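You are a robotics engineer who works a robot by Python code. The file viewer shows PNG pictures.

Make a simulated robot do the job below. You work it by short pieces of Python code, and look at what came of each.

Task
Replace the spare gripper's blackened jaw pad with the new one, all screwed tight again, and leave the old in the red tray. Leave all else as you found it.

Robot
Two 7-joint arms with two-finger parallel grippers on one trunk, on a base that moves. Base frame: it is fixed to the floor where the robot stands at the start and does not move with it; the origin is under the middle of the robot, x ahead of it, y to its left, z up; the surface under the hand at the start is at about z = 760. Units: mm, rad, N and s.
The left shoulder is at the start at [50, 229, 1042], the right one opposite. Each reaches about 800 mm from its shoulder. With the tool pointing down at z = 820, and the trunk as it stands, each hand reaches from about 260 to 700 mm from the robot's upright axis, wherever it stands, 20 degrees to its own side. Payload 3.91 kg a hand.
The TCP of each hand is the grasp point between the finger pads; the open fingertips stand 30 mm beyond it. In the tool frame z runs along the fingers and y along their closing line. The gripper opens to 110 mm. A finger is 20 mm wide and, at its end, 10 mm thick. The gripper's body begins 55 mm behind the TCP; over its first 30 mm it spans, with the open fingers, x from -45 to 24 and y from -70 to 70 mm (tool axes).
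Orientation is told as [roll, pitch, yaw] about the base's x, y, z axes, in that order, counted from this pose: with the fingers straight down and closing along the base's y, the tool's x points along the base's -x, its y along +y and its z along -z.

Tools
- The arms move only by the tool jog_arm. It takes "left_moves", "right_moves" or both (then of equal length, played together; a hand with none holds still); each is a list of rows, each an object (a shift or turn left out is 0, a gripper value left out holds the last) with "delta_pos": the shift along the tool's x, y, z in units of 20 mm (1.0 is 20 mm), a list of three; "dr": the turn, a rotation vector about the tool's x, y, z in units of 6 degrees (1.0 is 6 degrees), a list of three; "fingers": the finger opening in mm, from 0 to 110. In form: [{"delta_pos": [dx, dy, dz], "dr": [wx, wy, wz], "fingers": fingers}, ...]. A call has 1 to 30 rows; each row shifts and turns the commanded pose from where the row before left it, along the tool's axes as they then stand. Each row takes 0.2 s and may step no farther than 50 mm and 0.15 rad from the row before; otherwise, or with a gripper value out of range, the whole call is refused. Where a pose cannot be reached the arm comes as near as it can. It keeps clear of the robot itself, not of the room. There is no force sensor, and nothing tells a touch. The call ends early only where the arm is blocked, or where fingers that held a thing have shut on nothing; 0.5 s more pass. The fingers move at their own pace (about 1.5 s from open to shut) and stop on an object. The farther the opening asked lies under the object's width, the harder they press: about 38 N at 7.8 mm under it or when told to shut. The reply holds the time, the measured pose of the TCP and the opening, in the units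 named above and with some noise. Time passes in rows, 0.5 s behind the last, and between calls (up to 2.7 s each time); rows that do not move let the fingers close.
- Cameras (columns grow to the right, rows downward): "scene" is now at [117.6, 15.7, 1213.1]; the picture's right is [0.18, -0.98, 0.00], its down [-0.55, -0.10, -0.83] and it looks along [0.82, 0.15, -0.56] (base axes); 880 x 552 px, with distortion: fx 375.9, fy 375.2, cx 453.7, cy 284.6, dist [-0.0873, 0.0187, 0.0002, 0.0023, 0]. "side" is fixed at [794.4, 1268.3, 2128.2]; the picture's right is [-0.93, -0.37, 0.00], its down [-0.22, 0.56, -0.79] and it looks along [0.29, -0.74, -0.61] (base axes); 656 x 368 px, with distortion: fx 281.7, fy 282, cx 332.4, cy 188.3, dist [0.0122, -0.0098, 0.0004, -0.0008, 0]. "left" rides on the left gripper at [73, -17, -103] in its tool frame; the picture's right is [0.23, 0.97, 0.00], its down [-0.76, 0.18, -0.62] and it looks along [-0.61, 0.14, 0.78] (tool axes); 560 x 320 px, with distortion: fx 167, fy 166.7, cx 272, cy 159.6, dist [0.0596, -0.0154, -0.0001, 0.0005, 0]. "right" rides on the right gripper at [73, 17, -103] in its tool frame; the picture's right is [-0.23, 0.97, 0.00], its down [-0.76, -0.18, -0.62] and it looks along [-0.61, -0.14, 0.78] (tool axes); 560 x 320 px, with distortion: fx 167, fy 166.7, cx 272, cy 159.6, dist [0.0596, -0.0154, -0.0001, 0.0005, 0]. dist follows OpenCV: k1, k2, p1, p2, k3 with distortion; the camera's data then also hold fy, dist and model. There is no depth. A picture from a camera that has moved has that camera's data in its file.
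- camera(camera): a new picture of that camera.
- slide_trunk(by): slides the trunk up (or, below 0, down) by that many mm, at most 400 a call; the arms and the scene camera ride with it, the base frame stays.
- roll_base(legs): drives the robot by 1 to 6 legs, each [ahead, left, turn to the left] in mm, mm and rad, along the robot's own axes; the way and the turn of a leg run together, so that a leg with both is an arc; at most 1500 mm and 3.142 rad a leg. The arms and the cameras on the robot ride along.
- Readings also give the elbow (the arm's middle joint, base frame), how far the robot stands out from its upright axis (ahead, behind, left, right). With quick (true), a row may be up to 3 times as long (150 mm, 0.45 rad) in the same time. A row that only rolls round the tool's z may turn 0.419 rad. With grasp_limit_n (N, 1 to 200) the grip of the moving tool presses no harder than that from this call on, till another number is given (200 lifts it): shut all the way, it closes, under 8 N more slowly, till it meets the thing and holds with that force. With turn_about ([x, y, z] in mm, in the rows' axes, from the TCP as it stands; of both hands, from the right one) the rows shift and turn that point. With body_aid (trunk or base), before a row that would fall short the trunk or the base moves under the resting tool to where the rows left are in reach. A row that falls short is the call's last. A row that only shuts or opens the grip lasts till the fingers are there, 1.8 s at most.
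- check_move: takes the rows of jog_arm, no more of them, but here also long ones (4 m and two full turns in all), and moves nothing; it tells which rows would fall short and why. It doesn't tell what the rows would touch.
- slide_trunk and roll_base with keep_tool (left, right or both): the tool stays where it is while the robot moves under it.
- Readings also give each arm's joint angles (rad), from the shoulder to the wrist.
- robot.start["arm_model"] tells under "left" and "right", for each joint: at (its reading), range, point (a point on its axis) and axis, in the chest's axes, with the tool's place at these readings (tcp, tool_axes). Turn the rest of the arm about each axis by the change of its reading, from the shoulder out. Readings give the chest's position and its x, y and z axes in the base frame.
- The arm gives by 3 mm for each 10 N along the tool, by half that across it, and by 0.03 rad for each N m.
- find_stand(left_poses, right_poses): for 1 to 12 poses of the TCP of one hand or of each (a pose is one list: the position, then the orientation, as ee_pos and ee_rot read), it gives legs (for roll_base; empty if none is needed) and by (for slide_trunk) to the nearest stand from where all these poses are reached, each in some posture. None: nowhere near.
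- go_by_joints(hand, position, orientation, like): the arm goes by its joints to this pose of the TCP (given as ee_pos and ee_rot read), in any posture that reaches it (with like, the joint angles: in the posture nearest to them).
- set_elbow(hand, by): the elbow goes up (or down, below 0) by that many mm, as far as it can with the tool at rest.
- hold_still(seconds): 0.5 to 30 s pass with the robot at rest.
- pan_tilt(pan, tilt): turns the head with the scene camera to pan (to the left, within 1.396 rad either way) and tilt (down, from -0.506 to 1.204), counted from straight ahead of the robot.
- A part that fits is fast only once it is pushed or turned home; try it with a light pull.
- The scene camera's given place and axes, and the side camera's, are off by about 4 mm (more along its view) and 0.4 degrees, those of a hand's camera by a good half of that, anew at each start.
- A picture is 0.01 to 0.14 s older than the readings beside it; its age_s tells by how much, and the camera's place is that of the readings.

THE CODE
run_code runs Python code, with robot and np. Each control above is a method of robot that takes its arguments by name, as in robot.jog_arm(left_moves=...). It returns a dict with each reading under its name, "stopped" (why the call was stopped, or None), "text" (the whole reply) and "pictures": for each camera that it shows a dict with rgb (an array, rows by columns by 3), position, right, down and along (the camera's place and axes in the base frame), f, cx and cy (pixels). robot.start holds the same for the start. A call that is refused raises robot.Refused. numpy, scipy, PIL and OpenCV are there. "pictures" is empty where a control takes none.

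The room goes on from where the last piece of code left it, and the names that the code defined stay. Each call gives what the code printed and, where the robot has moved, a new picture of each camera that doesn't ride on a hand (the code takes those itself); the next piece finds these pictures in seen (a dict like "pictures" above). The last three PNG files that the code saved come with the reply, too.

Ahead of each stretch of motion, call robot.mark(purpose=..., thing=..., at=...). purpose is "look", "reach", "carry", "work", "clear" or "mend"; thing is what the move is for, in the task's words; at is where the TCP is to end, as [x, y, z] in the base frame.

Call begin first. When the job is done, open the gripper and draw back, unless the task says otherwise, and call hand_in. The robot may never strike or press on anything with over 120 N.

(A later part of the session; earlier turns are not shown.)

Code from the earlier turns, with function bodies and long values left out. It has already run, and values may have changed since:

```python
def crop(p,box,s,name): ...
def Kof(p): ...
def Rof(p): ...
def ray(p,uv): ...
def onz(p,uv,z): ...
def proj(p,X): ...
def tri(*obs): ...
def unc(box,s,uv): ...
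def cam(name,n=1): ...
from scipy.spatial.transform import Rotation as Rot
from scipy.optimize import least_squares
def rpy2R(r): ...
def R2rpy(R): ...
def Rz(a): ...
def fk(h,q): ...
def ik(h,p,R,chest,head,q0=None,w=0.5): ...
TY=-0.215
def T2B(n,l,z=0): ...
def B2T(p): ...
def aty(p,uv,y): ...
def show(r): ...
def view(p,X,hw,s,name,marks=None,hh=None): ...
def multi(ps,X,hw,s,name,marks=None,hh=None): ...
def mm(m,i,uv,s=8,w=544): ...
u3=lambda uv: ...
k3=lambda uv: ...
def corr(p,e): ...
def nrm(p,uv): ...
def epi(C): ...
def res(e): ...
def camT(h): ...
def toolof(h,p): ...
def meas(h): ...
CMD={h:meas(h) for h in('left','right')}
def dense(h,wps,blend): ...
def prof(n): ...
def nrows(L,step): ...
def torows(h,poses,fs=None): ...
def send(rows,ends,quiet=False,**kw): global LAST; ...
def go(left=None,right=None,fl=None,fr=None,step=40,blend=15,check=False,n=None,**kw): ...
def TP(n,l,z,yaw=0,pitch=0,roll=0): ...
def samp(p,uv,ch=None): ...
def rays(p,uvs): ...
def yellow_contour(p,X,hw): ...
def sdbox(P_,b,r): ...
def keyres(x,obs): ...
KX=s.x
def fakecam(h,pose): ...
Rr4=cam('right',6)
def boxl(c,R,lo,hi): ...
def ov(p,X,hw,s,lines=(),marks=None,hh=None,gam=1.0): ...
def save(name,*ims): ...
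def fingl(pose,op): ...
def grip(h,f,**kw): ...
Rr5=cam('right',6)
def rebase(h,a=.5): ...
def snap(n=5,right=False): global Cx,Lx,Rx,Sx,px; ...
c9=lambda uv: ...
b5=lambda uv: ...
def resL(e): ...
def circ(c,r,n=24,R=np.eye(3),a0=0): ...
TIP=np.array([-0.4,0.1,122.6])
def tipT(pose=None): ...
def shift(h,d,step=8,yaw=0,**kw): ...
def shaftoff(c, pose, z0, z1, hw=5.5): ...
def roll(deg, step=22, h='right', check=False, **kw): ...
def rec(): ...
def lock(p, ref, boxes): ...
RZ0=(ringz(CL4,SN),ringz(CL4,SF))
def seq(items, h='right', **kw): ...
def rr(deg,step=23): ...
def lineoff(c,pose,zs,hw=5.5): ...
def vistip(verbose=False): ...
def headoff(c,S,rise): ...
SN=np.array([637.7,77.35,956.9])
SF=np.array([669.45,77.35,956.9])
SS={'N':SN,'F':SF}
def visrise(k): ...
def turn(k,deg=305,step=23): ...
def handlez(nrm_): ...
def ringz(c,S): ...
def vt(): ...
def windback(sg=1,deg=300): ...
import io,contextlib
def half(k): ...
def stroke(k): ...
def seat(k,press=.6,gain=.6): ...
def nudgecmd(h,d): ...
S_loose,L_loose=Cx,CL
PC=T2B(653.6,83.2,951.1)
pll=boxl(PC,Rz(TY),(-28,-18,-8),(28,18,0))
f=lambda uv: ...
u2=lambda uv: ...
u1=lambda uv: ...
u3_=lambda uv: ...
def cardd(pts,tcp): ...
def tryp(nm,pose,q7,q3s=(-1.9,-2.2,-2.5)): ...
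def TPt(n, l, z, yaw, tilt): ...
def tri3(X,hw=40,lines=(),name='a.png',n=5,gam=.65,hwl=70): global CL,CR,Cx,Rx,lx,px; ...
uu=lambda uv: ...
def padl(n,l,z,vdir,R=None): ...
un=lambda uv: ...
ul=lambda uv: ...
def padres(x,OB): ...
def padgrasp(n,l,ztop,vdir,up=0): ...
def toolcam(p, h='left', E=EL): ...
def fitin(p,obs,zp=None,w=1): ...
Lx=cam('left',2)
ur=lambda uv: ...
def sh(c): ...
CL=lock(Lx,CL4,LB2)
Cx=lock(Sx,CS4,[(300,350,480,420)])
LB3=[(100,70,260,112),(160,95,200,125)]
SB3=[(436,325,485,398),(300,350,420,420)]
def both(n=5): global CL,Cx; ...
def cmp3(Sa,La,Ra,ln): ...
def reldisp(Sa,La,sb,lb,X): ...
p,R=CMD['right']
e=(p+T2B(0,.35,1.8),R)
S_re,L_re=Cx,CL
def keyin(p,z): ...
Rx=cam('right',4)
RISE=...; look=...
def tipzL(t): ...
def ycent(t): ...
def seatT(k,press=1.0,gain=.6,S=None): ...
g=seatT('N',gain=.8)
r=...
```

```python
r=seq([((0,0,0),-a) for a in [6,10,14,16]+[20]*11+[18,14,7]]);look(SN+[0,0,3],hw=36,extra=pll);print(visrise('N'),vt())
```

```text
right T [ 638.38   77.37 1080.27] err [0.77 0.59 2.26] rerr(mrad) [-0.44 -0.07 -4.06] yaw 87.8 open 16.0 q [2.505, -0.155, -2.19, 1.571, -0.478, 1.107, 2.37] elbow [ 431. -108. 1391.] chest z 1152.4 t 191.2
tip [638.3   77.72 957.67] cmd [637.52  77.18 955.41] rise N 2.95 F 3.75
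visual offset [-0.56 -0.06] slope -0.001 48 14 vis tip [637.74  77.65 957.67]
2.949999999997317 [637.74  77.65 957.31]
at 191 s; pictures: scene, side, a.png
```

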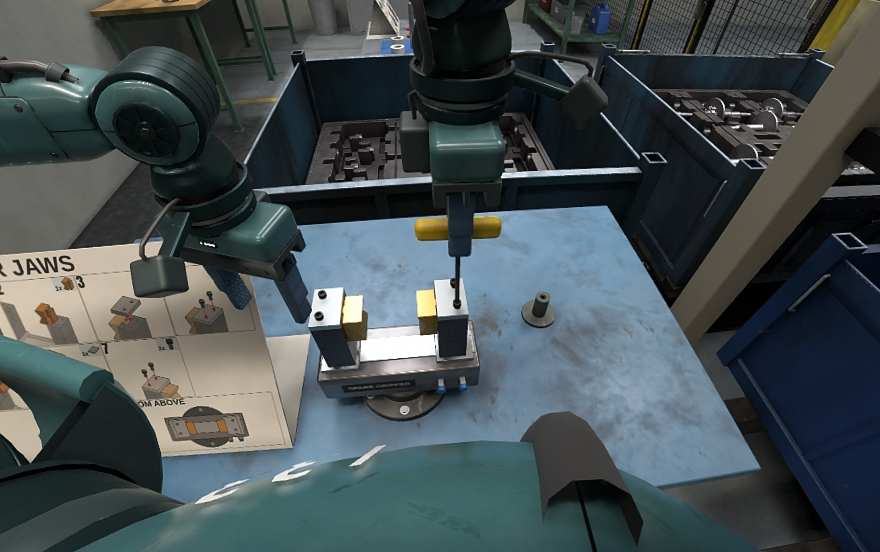

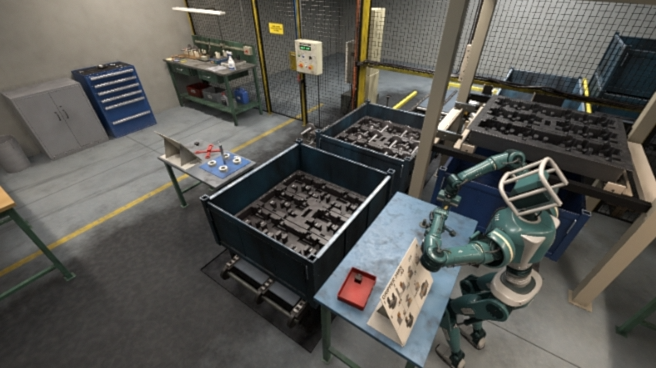

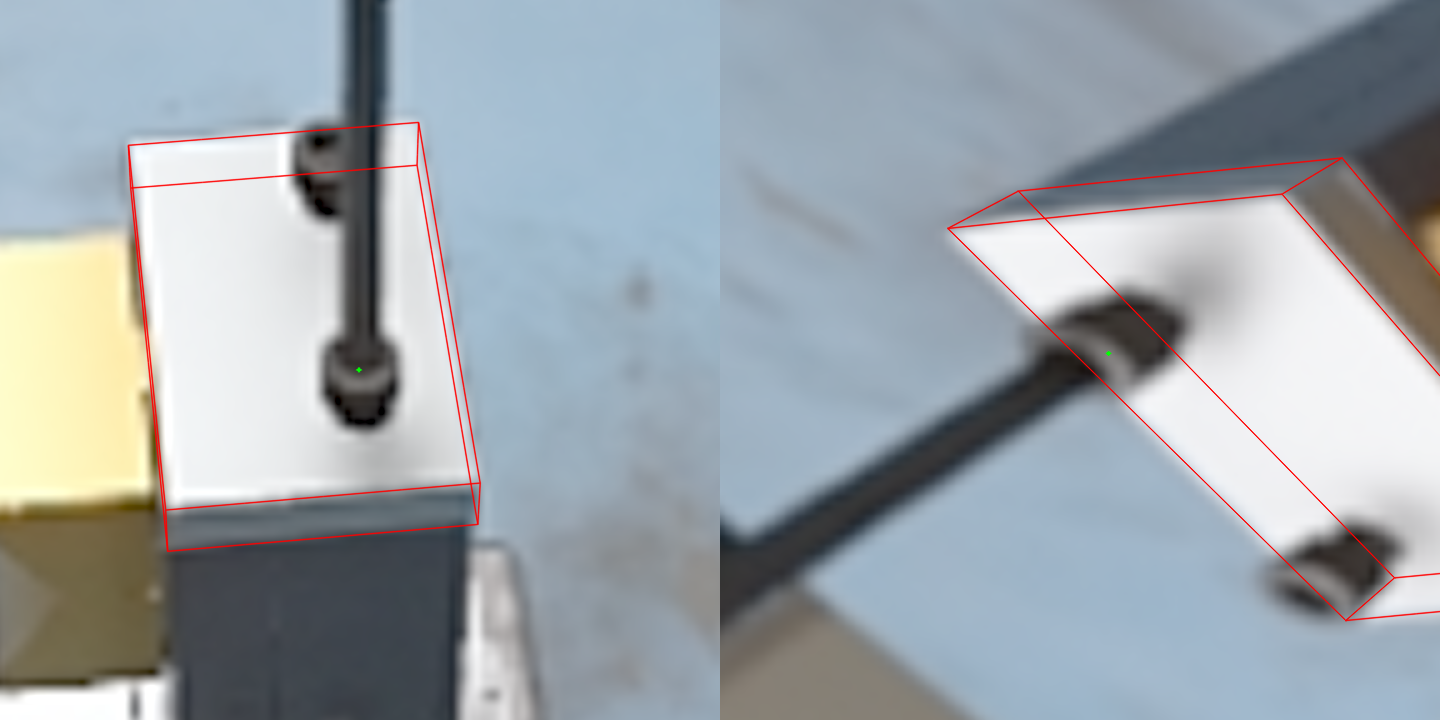

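```python
def seatT(k,press=1.0,gain=.6,S=None):
    S=SS[k]+[0,.12,0] if S is None else S
    d=vistip();t=tipT(px)+np.r_[d,0];zl=tipzL(t);zr=t[2];t[2]=zl if abs(zl-zr-1.2)<2.5 else zr+1.2;y0=ycent(t);e=(S-t)[:2]
    if np.linalg.norm(e)>3.5: raise RuntimeError('tip far off %s'%e)
    e=e*(gain if np.linalg.norm(e)<1.2 else .9);zb=955.4+RISE[k];dz=zb-press-t[2]
    seq([((e[0],e[1],dz*.1),0),((0,0,dz*.3),0),((0,0,dz*.35),0),((0,0,dz*.25),0)],quiet=True)
    look(S+[0,0,RISE[k]]);d=vistip();t2=tipT(px)+np.r_[d,0];zr2=t2[2];t2[2]=t[2]+ycent(t2)-y0;g=t2[2]-zb
    print('SEATED: depth left %.2f'%g,'from',t,'to',t2,'readings z %.1f %.1f'%(zr,zr2),zl);return g
def windT(lift=8.5,deg=300):
    seq([((0,0,lift*.4),4),((0,0,lift*.45),1),((0,0,lift*.15),0)]+rr(deg),quiet=True)
def halfT(k,**kw):
    if seatT(k,**kw)>1.7: return False
    v0=visrise(k);r=turn(k,-305);v=visrise(k)
    if r['stopped'] or v>v0-.5: print('did not sink',v0,v);return False
    RISE[k]-=.833;return True
def strokeT(k,lift=8.5):
    windT(lift);look(SS[k]+[0,0,RISE[k]]);return halfT(k)
RISE['N']=3.17
for i in range(3):
    if not strokeT('N',9.5 if i==0 else 8.5): break
print(RISE)
```

```text
tip [637.64  77.86 964.2 ] cmd [637.89  77.08 964.91] rise N 3.15 F 3.85
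visual offset [-0.39 -1.22] slope 0.000 52 15 vis tip [637.25  76.64 964.2 ]
tip [638.88  80.24 956.58] cmd [638.16  77.58 957.08] rise N 3.15 F 3.85
visual offset [-1.42 -2.55] slope 0.002 48 11 vis tip [637.46  77.69 956.58]
SEATED: depth left 0.04 from [637.25  76.64 965.4 ] to [637.46  77.69 958.61] readings z 964.2 956.6 959.9453411698277
right T [ 638.49   78.19 1079.23] err [0.62 0.92 0.4 ] rerr(mrad) [ -1.85   1.74 -13.16] yaw 87.2 open 16.0 q [2.473, -0.14, -2.159, 1.569, -0.529, 1.126, 2.416] elbow [ 437. -114. 1382.] chest z 1152.7 t 199.7
tip [638.2   78.37 956.63] cmd [637.79  77.68 956.23] rise N 2.35 F 3.80
tip [639.94  80.02 964.28] cmd [638.16  77.58 964.73] rise N 2.30 F 3.80
visual offset [-2.07 -2.51] slope 0.002 53 15 vis tip [637.86  77.5  964.28]
tip [639.23  78.27 957.33] cmd [638.06  77.56 955.99] rise N 2.35 F 3.80
visual offset [-1.72 -0.69] slope 0.000 50 14 vis tip [637.51  77.59 957.33]
SEATED: depth left 0.27 from [637.86  77.5  965.48] to [637.51  77.59 958.01] readings z 964.3 957.3 959.4848560415821
right T [ 637.34   78.18 1079.01] err [-0.44  0.93  1.27] rerr(mrad) [ -0.6    2.59 -10.56] yaw 87.4 open 16.0 q [2.435, -0.113, -2.117, 1.571, -0.592, 1.147, 2.456] elbow [ 443. -122. 1377.] chest z 1151.8 t 208.2
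tip [636.94  78.51 956.41] cmd [637.7   77.66 955.14] rise N 1.50 F 3.75
tip [638.75  79.59 962.9 ] cmd [638.06  77.56 963.64] rise N 1.45 F 3.90
visual offset [-1.3  -1.76] slope 0.001 53 15 vis tip [637.45  77.82 962.9 ]
tip [638.71  78.58 955.99] cmd [638.21  77.35 955.45] rise N 1.50 F 3.85
visual offset [-1.34 -0.98] slope -0.003 49 12 vis tip [637.37  77.6  955.99]
SEATED: depth left 0.68 from [637.45  77.82 964.1 ] to [637.37  77.6  957.58] readings z 962.9 956.0 958.5953614137002
right T [ 639.21   76.47 1077.65] err [ 1.28 -0.57  0.45] rerr(mrad) [  3.45  -0.08 -16.63] yaw 87.0 open 16.0 q [2.403, -0.094, -2.087, 1.573, -0.637, 1.162, 2.491] elbow [ 448. -131. 1371.] chest z 1151.9 t 216.5
tip [639.14  77.3  955.05] cmd [637.84  77.45 954.6 ] rise N 0.45 F 3.70
{'N': 0.6709999999999998, 'F': 4.0}
at 217 s; pictures: scene, side, a.png
```

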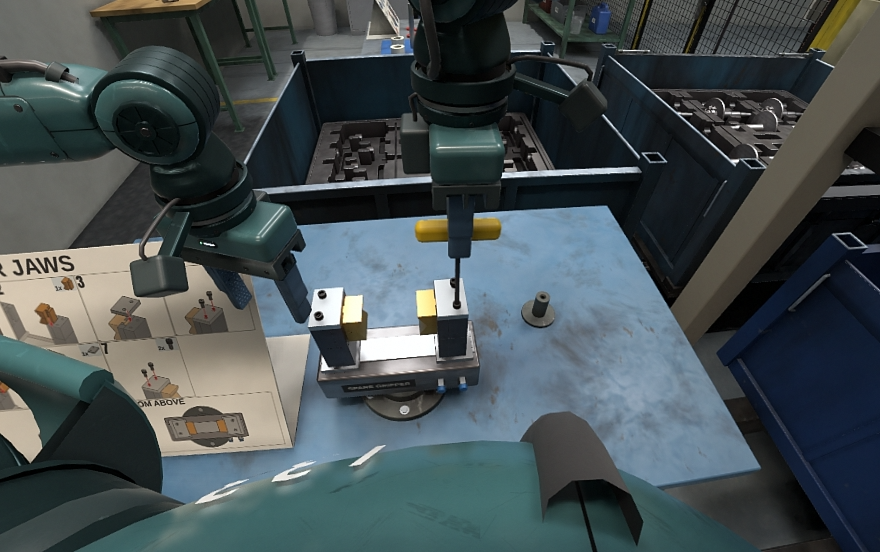

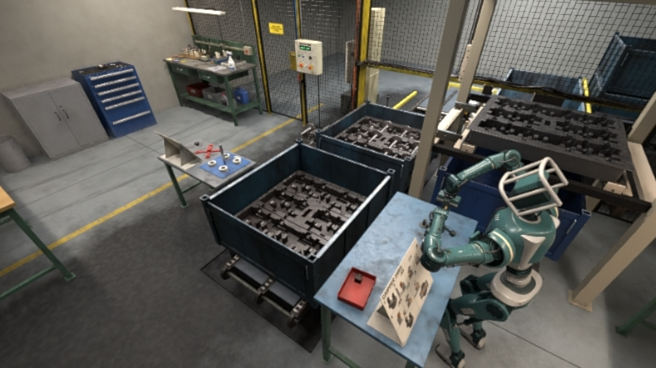

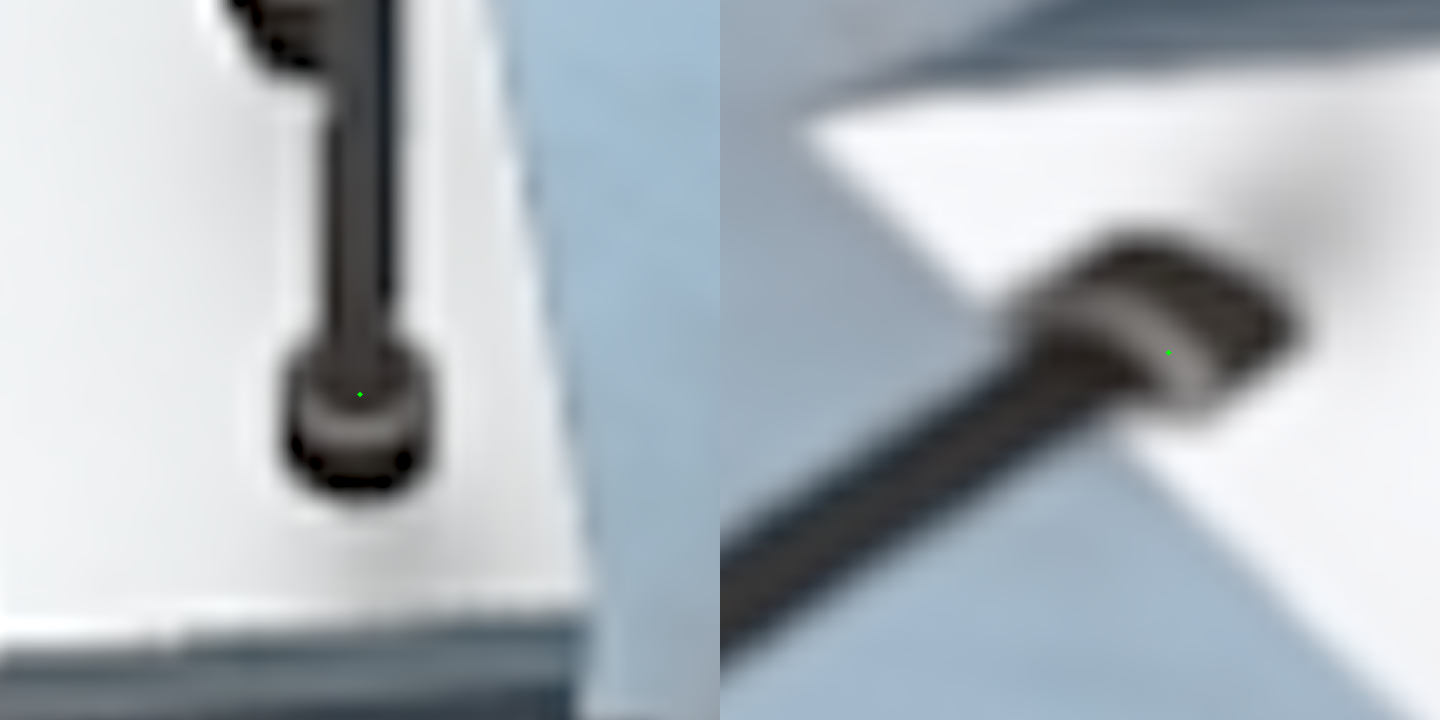

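```python
robot.mark(purpose='work',thing='far screw: seat the hex key and screw in',at=[float(x) for x in T2B(669.5,77.3,1077)])
r=seq([((0,0,4),4),((0,0,7),1),((5,0,3),8),((16,0,0),8),((10.5,0,-1),8)]+rr(276))
look(SF+[0,0,4])
ZOFF=[-.7,-.45,-.7]
def seatT(k,press=1.0,gain=.6,S=None):
    S=SS[k]+[-.1,.15,0] if S is None else S
    d=vistip();t=tipT(px)+np.r_[d,0];zr=t[2];zc=tipT(CMD['right'])[2];ZOFF.append(zr-zc);t[2]=zc+np.mean(ZOFF[-3:]);y0=ycent(t);e=(S-t)[:2]
    if np.linalg.norm(e)>3.5: raise RuntimeError('tip far off %s'%e)
    e=e*(gain if np.linalg.norm(e)<1.2 else .9);zb=954.0+RISE[k];dz=zb-press-t[2]
    seq([((e[0],e[1],dz*.1),0),((0,0,dz*.3),0),((0,0,dz*.35),0),((0,0,dz*.25),0)],quiet=True)
    look(S+[0,0,RISE[k]]);d=vistip();t2=tipT(px)+np.r_[d,0];zr2=t2[2];t2[2]=t[2]+ycent(t2)-y0;g=t2[2]-zb
    print('SEATED: depth left %.2f'%g,'from',t,'to',t2,'readings z %.1f %.1f'%(zr,zr2),'handle-rise %.2f'%(ycent(t2)-RISE[k]));return g
ok=halfT('F',press=1.5,gain=.8,S=SF+[.1,0,0])
print(ok,RISE)
```

```text
right T [ 671.22   76.84 1089.07] err [ 1.79 -0.2  -1.13] rerr(mrad) [-2.66  0.95 -5.05] yaw 32.7 open 16.0 q [1.826, -0.024, -1.459, 1.412, -1.333, 1.714, -2.602] elbow [ 521. -177. 1232.] chest z 1152.1 t 220.8
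tip [671.39  76.82 966.47] cmd [669.71  77.35 967.6 ] rise N 0.60 F 3.80
visual offset [-1.7  -0.11] slope -0.003 67 15 vis tip [669.69  76.7  966.47]
tip [670.26  77.6  957.49] cmd [669.6   77.86 957.26] rise N 0.45 F 3.85
visual offset [-0.44 -0.13] slope -0.003 63 13 vis tip [669.82  77.48 957.49]
SEATED: depth left 1.17 from [669.69  76.7  966.84] to [669.82  77.48 959.17] readings z 966.5 957.5 handle-rise 1070.14
right T [ 671.     78.08 1080.75] err [1.68 0.52 1.73] rerr(mrad) [-1.89 -4.06 -4.92] yaw 87.7 open 16.0 q [2.309, -0.122, -2.056, 1.421, -0.709, 1.251, 2.457] elbow [ 467. -126. 1351.] chest z 1152.0 t 225.2
tip [671.41  78.25 958.15] cmd [669.23  77.96 956.41] rise N 0.50 F 2.95
True {'N': 0.6709999999999998, 'F': 3.167}
at 225 s; pictures: scene, side, a.png
```

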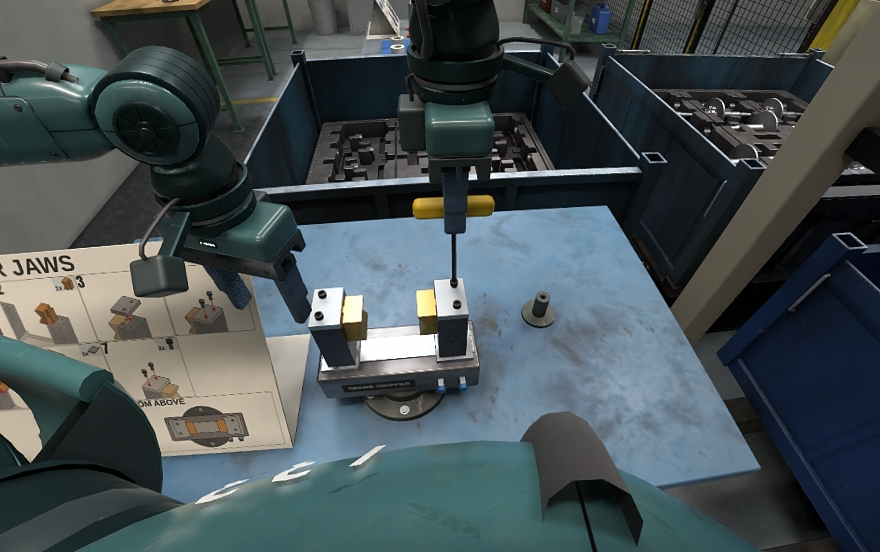

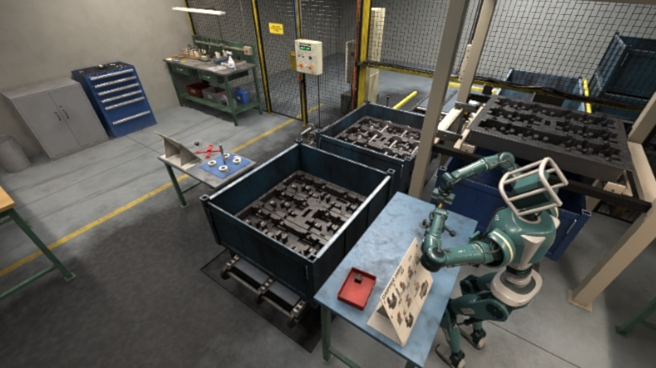

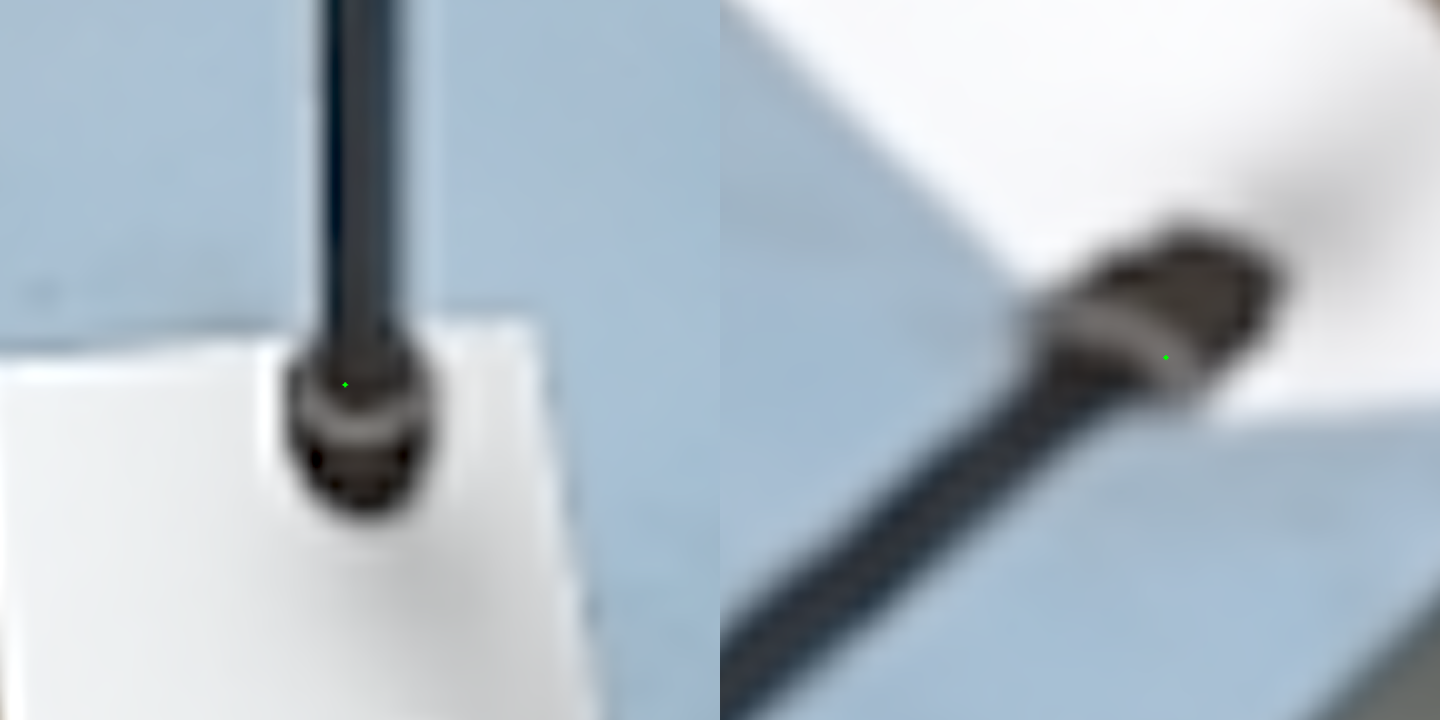

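```python
SS['F']=SF+[.3,0,0]
for i in range(3):
    if not strokeT('F'): break
print(RISE)
```

```text
tip [671.32  77.97 962.99] cmd [669.6   77.86 964.91] rise N 0.55 F 3.05
visual offset [-1.85 -0.36] slope -0.002 67 15 vis tip [669.47  77.61 962.99]
tip [672.33  78.16 958.08] cmd [669.71  77.8  957.42] rise N 0.55 F 2.90
visual offset [-2.43 -0.77] slope -0.000 66 15 vis tip [669.9   77.39 958.08]
SEATED: depth left 1.36 from [669.47  77.61 963.66] to [669.9   77.39 958.52] readings z 963.0 958.1 handle-rise 1070.80
right T [ 671.08   78.37 1079.27] err [1.65 0.87 0.1 ] rerr(mrad) [-2.1  -6.05 -4.03] yaw 87.8 open 16.0 q [2.288, -0.11, -2.032, 1.428, -0.745, 1.26, 2.48] elbow [ 474. -137. 1348.] chest z 1152.5 t 233.6
tip [671.74  78.52 956.67] cmd [669.34  77.9  956.57] rise N 0.55 F 2.30
tip [671.64  78.67 963.  ] cmd [669.71  77.8  965.07] rise N 0.60 F 2.15
visual offset [-2.19 -1.11] slope 0.000 67 15 vis tip [669.45  77.56 963.  ]
tip [671.25  77.64 956.92] cmd [669.83  77.76 957.05] rise N 0.55 F 2.30
visual offset [-1.28 -0.3 ] slope 0.001 64 14 vis tip [669.96  77.34 956.92]
SEATED: depth left 0.39 from [669.45  77.56 963.36] to [669.96  77.34 956.72] readings z 963.0 956.9 handle-rise 1070.24
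right T [ 670.31   76.77 1077.8 ] err [ 0.76 -0.69 -1.  ] rerr(mrad) [ 0.74 -2.08 -6.2 ] yaw 87.6 open 16.0 q [2.257, -0.094, -1.997, 1.424, -0.787, 1.285, 2.503] elbow [ 476. -142. 1341.] chest z 1151.7 t 242.0
tip [670.48  77.26 955.2 ] cmd [669.46  77.86 956.2 ] rise N 0.55 F 1.40
tip [671.89  77.82 961.84] cmd [669.83  77.76 964.7 ] rise N 0.65 F 1.35
visual offset [-2.05 -0.72] slope 0.003 67 15 vis tip [669.84  77.09 961.84]
tip [671.14  78.02 955.98] cmd [669.71  78.01 956.79] rise N 0.60 F 1.45
visual offset [-1.14 -0.63] slope 0.000 64 13 vis tip [670.    77.39 955.98]
SEATED: depth left 0.61 from [669.84  77.09 962.41] to [670.    77.39 956.11] readings z 961.8 956.0 handle-rise 1070.81
right T [ 670.22   77.3  1077.61] err [ 0.79 -0.4  -0.94] rerr(mrad) [ 0.5  -3.42 -9.13] yaw 87.5 open 16.0 q [2.231, -0.086, -1.965, 1.426, -0.826, 1.306, 2.529] elbow [ 478. -144. 1332.] chest z 1151.6 t 250.2
tip [670.56  77.76 955.01] cmd [669.35  78.11 955.94] rise N 0.50 F 0.55
{'N': 0.6709999999999998, 'F': 0.6679999999999997}
at 250 s; pictures: scene, side, a.png
```

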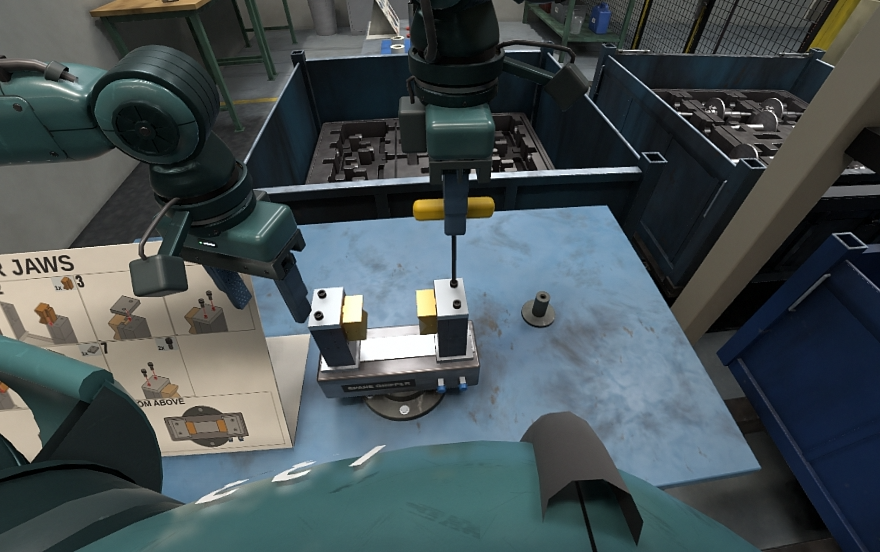

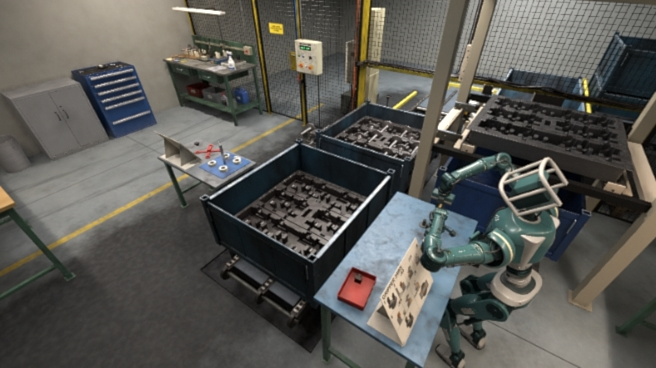

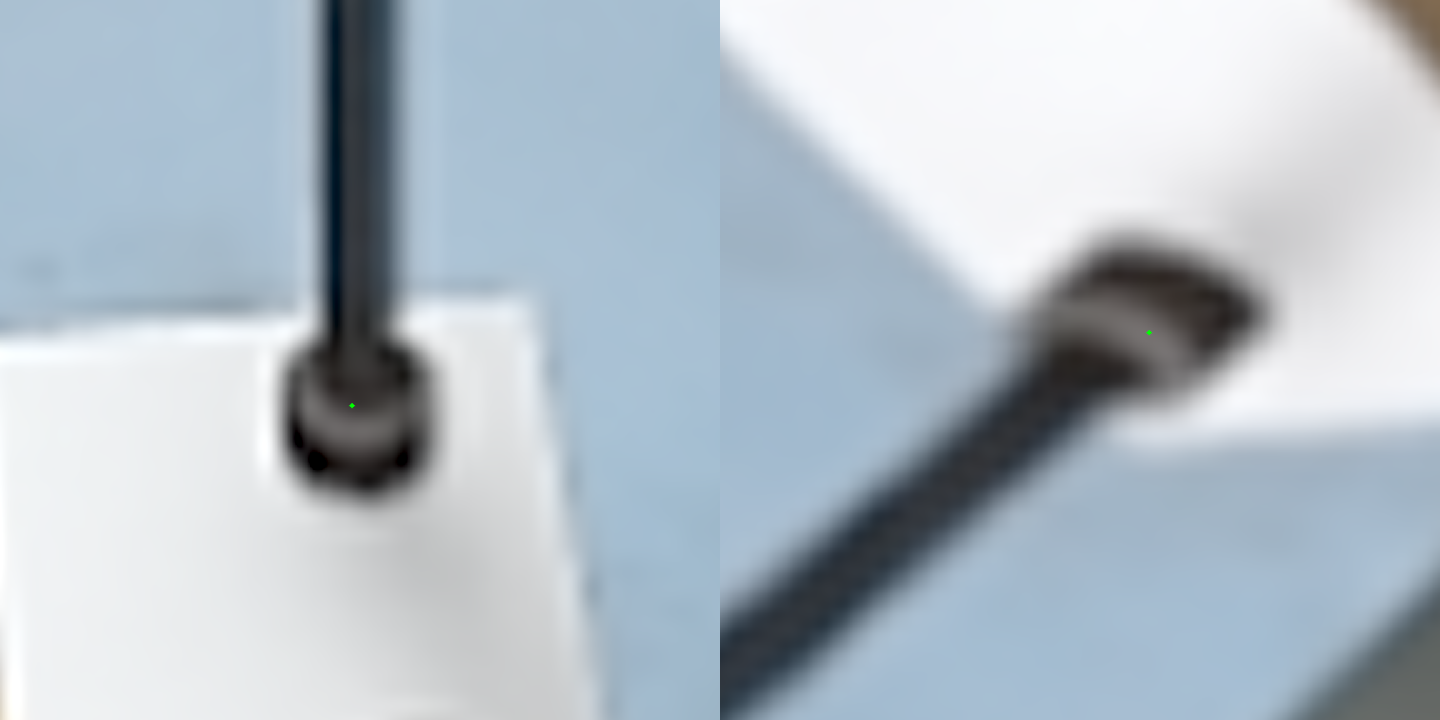

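```python
def feel(k,r):
    m=meas('right');lag=1000*Rot.from_matrix(m[1]@CMD['right'][1].T).as_rotvec()[2]
    with contextlib.redirect_stdout(io.StringIO()): look(SS[k])
    ky=keyin(cam('right',2),-9.5)[1]
    print('yaw %.1f lag %.1f open %.1f key'%(np.degrees(R2rpy(m[1])[2]-TY),lag,r['right_opening']),ky,'rise %.2f'%visrise(k),'z %.1f'%tipT(m)[2]);return lag,r['right_opening'],ky[2]
robot.mark(purpose='work',thing='far screw: tighten',at=[float(x) for x in T2B(669.5,77.3,1076)])
windT();look(SF)
if seatT('F',press=1.5)<1.7:
    f0=feel('F',LAST)
    r=seq([((0,0,a/360),a) for _,a in rr(-185)],quiet=True);f=feel('F',r);tot=185
    while tot<300 and f[0]<8 and f[1]<f0[1]+.5 and abs(f[2]-f0[2])<.8 and not r['stopped']:
        r=seq([((0,0,0),-6),((0,0,0),-7),((0,0,0),-5)],quiet=True);tot+=18;f=feel('F',r)
    print(tot)
```

```text
tip [670.13  77.72 960.53] cmd [669.71  78.01 964.44] rise N 0.55 F 0.50
visual offset [-0.58 -1.04] slope 0.005 67 15 vis tip [669.55  76.68 960.53]
tip [669.7   79.44 958.86] cmd [669.77  78.5  956.12] rise N 0.40 F 0.40
visual offset [-0.8  -1.27] slope 0.003 66 15 vis tip [668.9   78.17 958.86]
SEATED: depth left 4.03 from [669.55  76.68 961.49] to [668.9   78.17 958.7 ] readings z 960.5 958.9 handle-rise 1074.70
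at 255 s; pictures: scene, side, a.png
```

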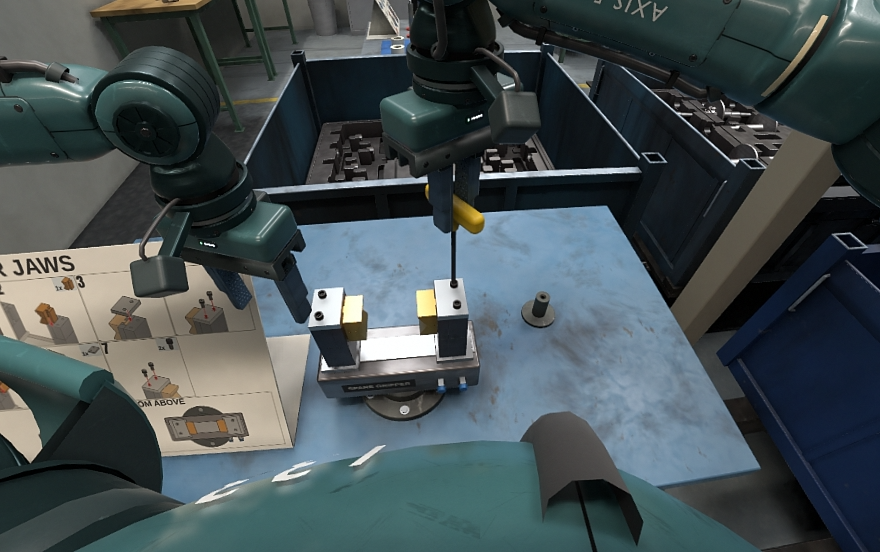

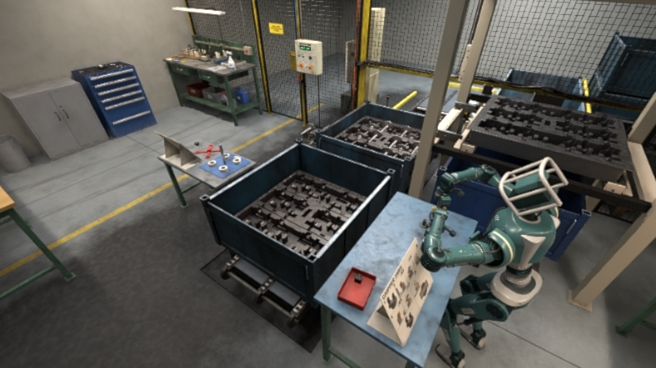

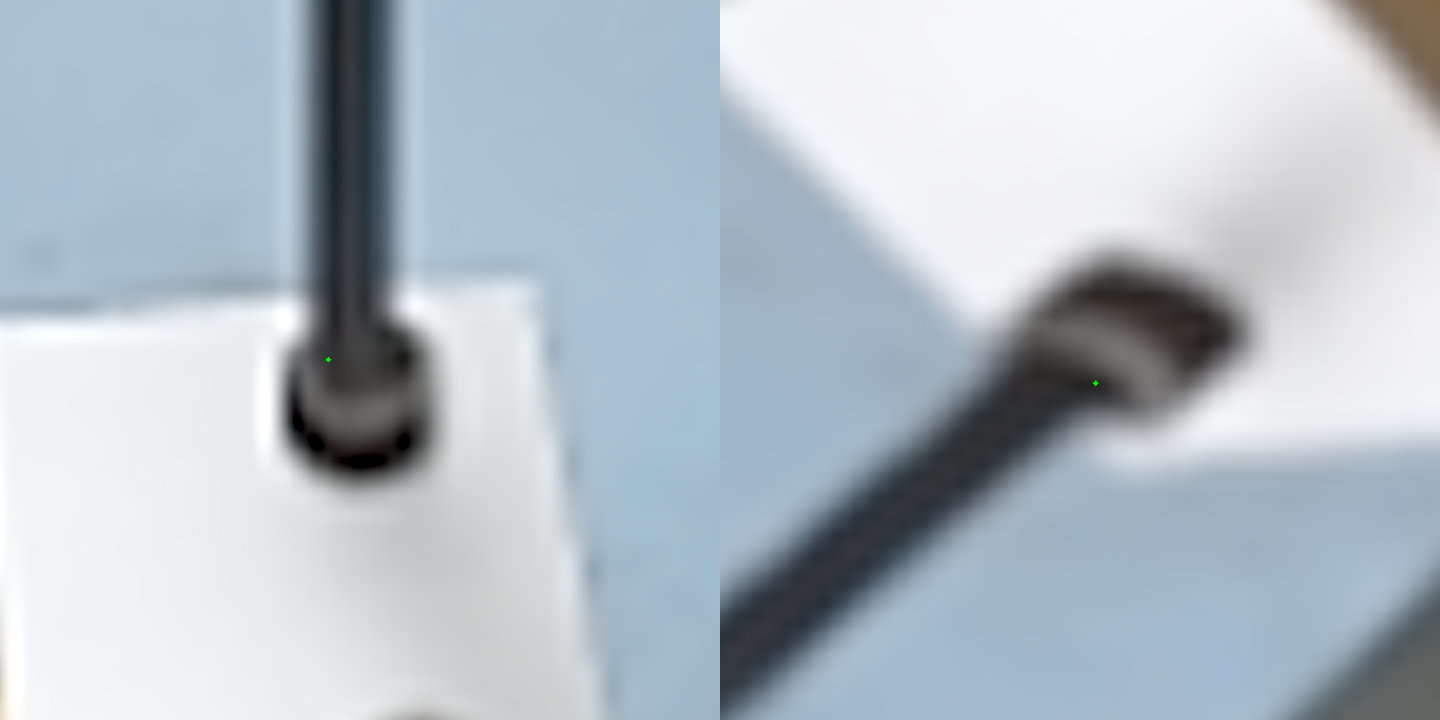

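```python
robot.mark(purpose='mend',thing='hex key into the far screw',at=[float(x) for x in T2B(669.8,77.3,1076)])
r=seq([((0,0,4),0),((0,0,2.5),0),((.4,-.55,.5),0)],quiet=True);look(SF)
def tighten(k,first=185):
    f0=feel(k,LAST)
    r=seq([((0,0,a/360),a) for _,a in rr(-first)],quiet=True);f=feel(k,r);tot=first
    while tot<300 and f[0]<8 and f[1]<f0[1]+.5 and abs(f[2]-f0[2])<.8 and not r['stopped']:
        r=seq([((0,0,0),-6),((0,0,0),-7),((0,0,0),-5)],quiet=True);tot+=18;f=feel(k,r)
    print(tot)
if seatT('F',press=1.3,S=np.array([669.85,77.4,956.9]))<1.9:
    robot.mark(purpose='work',thing='far screw: tighten',at=[float(x) for x in T2B(669.5,77.3,1076)])
    tighten('F')
```

```text
tip [670.8   76.92 959.37] cmd [670.17  77.95 963.12] rise N 0.50 F 0.55
visual offset [-1.04  0.03] slope 0.002 67 15 vis tip [669.76  76.95 959.37]
tip [670.96  77.77 955.56] cmd [670.23  78.22 956.87] rise N 0.55 F 0.65
visual offset [-0.97 -0.31] slope -0.002 64 14 vis tip [669.99  77.46 955.56]
SEATED: depth left 0.04 from [669.76  76.95 959.61] to [669.99  77.46 954.71] readings z 959.4 955.6 handle-rise 1071.37
yaw 32.7 lag -5.5 open 16.0 key [-1.24  1.97 -0.03] rise 0.55 z 955.6
yaw -152.5 lag -8.9 open 16.0 key [ 0.42  2.08 -0.78] rise 0.10 z 954.6
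yaw 189.6 lag -7.6 open 16.0 key [ 0.08  2.19 -1.4 ] rise 0.05 z 955.9
203
at 261 s; pictures: scene, side, a.png
```

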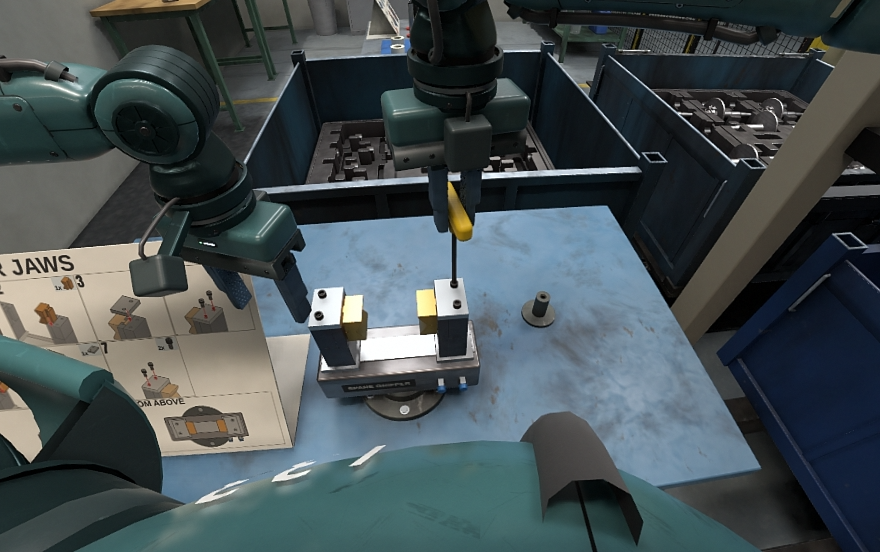

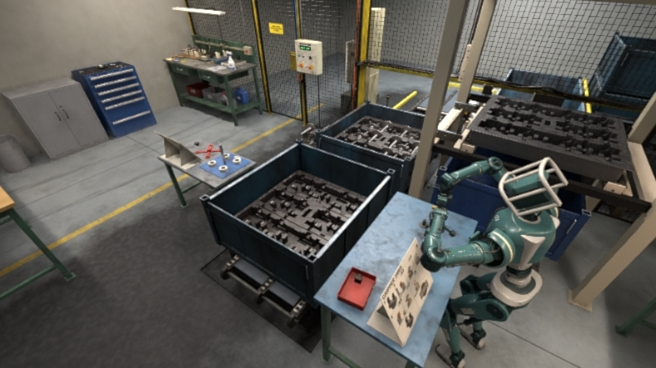

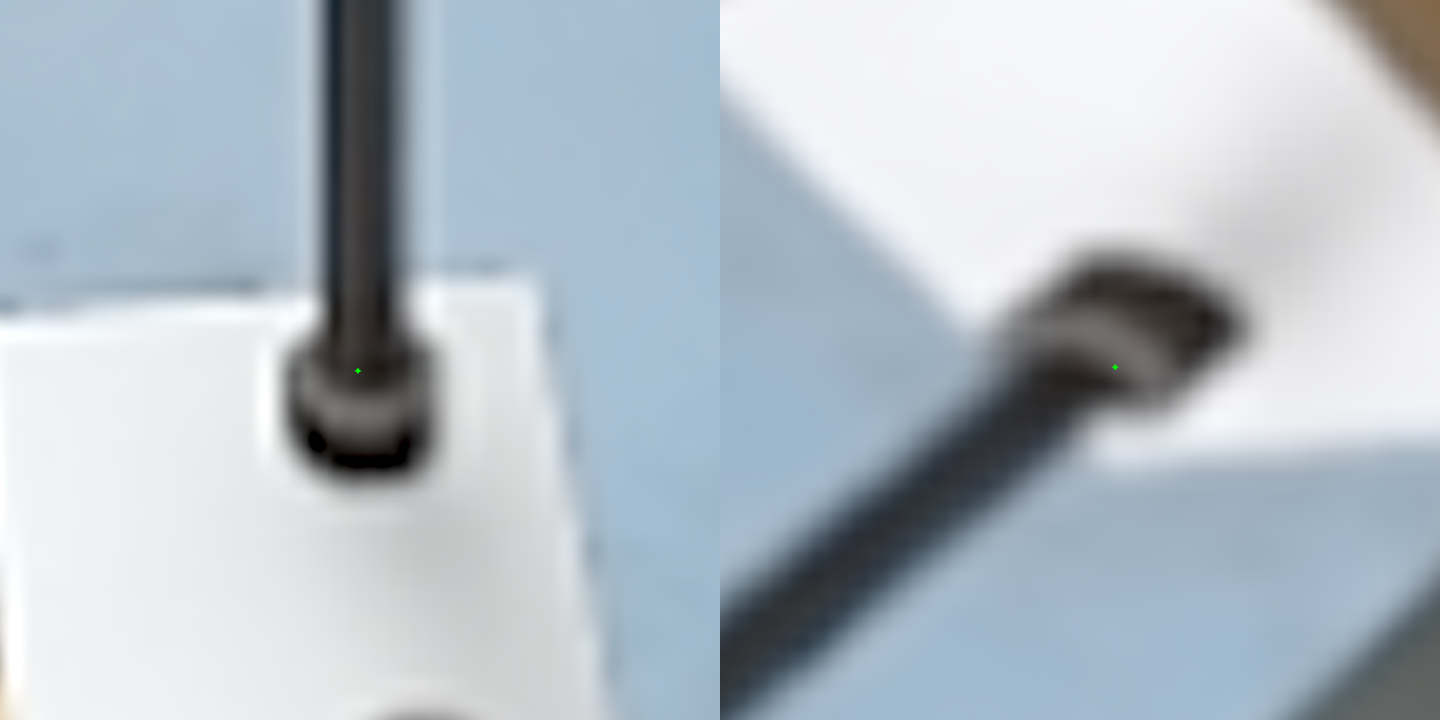

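```python
tot=203;first=True
while tot<300:
    r=seq([((0,0,-.7 if first else 0),-6),((0,0,0),-7),((0,0,0),-5)],quiet=True);first=False;tot+=18;f=feel('F',r)
    if f[0]>6 or f[1]>16.5 or f[2]>1.5 or r['stopped']: break
print(tot)
Rx=cam('right',3);crop(Rx,(140,40,420,220),4,'b.png')
```

```text
yaw 171.7 lag -6.0 open 16.0 key [ 0.11  2.36 -1.2 ] rise 0.05 z 954.9
yaw 153.8 lag -4.1 open 16.0 key [ 0.34  2.5  -0.67] rise -0.20 z 955.1
yaw 135.7 lag -5.5 open 16.0 key [0.35 2.06 0.69] rise -0.15 z 954.3
yaw 118.1 lag 1.3 open 16.0 key [ 0.57  3.05 -1.52] rise -0.05 z 955.6
yaw 100.4 lag 7.0 open 16.1 key [-0.11  2.68 -0.36] rise -0.20 z 955.1
293
at 265 s; pictures: scene, side, a.png, b.png
```

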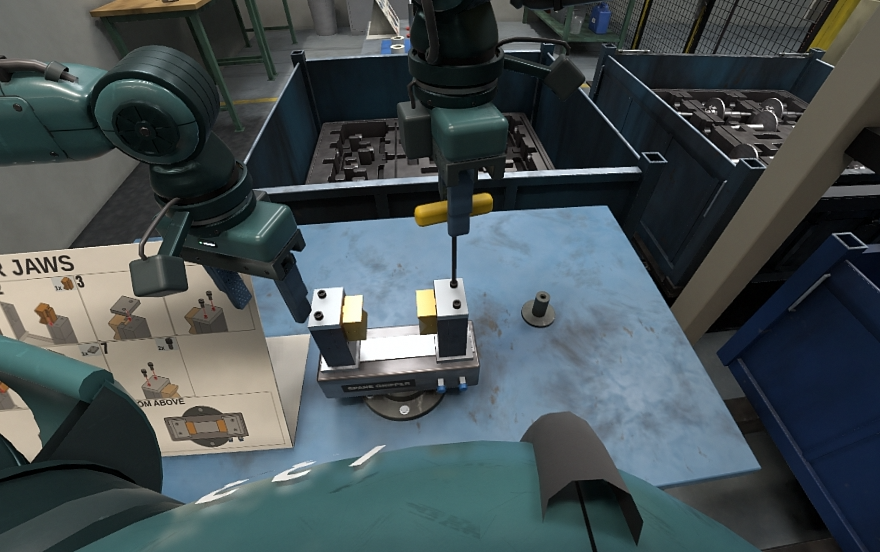

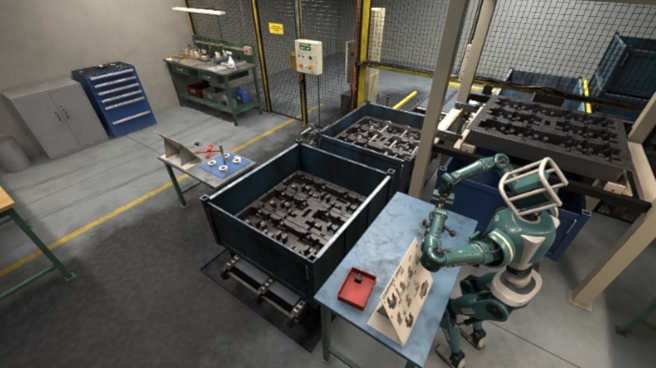

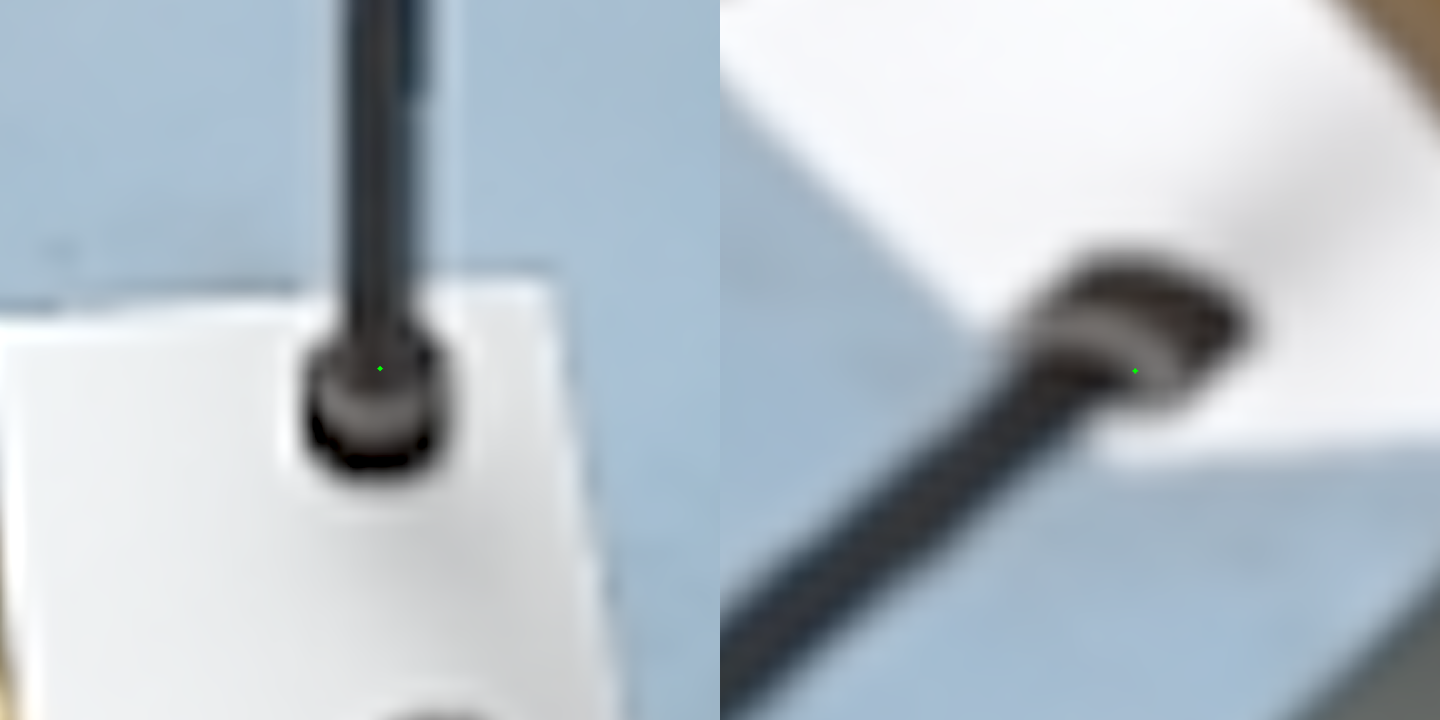

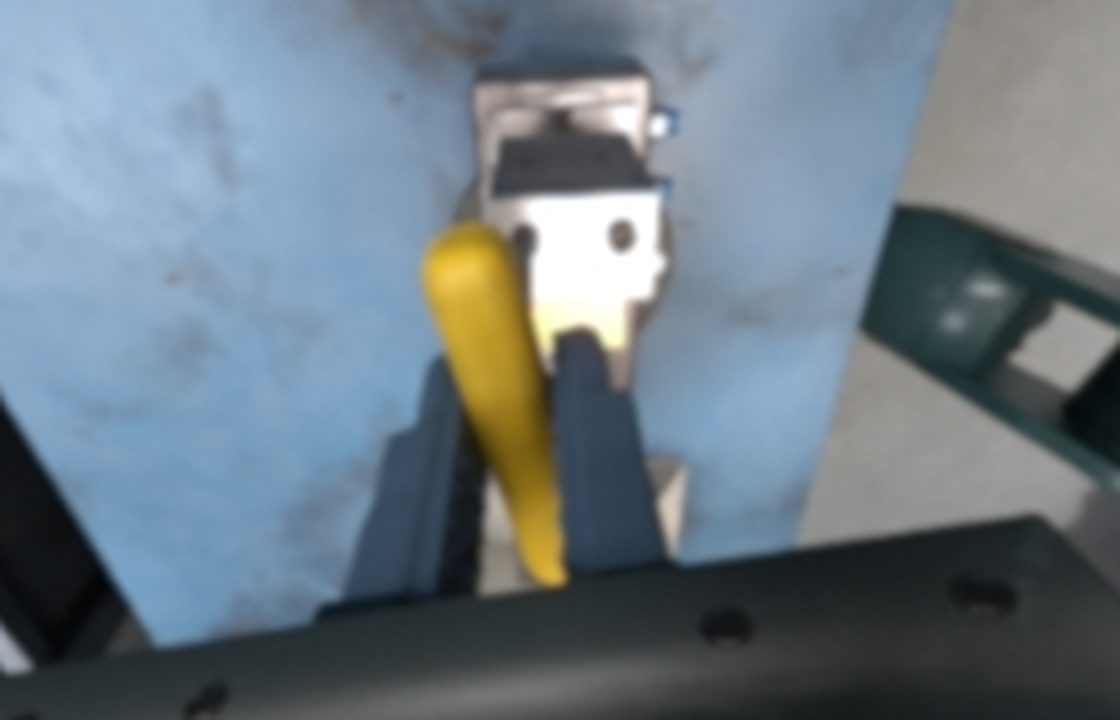

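```python
print(LAST['right_joint angles'])
for i in range(3):
    r=seq([((0,0,0),-3),((0,0,0),-3),((0,0,0),-3)],quiet=True);tot+=9;f=feel('F',r);print(r['right_joint angles'])
    if f[0]>17 or f[1]>16.6 or f[2]>2 or r['stopped']: break
print(tot)
Rx=cam('right',3);crop(Rx,(140,40,420,220),4,'b.png')
```

```text
[2.169, -0.065, -1.897, 1.422, -0.909, 1.356, 2.344]
yaw 91.5 lag 8.9 open 16.2 key [-0.4   2.48  1.02] rise -0.20 z 954.1
[2.189, -0.072, -1.92, 1.424, -0.885, 1.34, 2.489]
yaw 82.7 lag 12.6 open 16.3 key [-0.58  1.88  3.21] rise -0.15 z 953.5
[2.21, -0.079, -1.943, 1.426, -0.857, 1.325, 2.627]
311
at 267 s; pictures: scene, side, a.png, b.png
```

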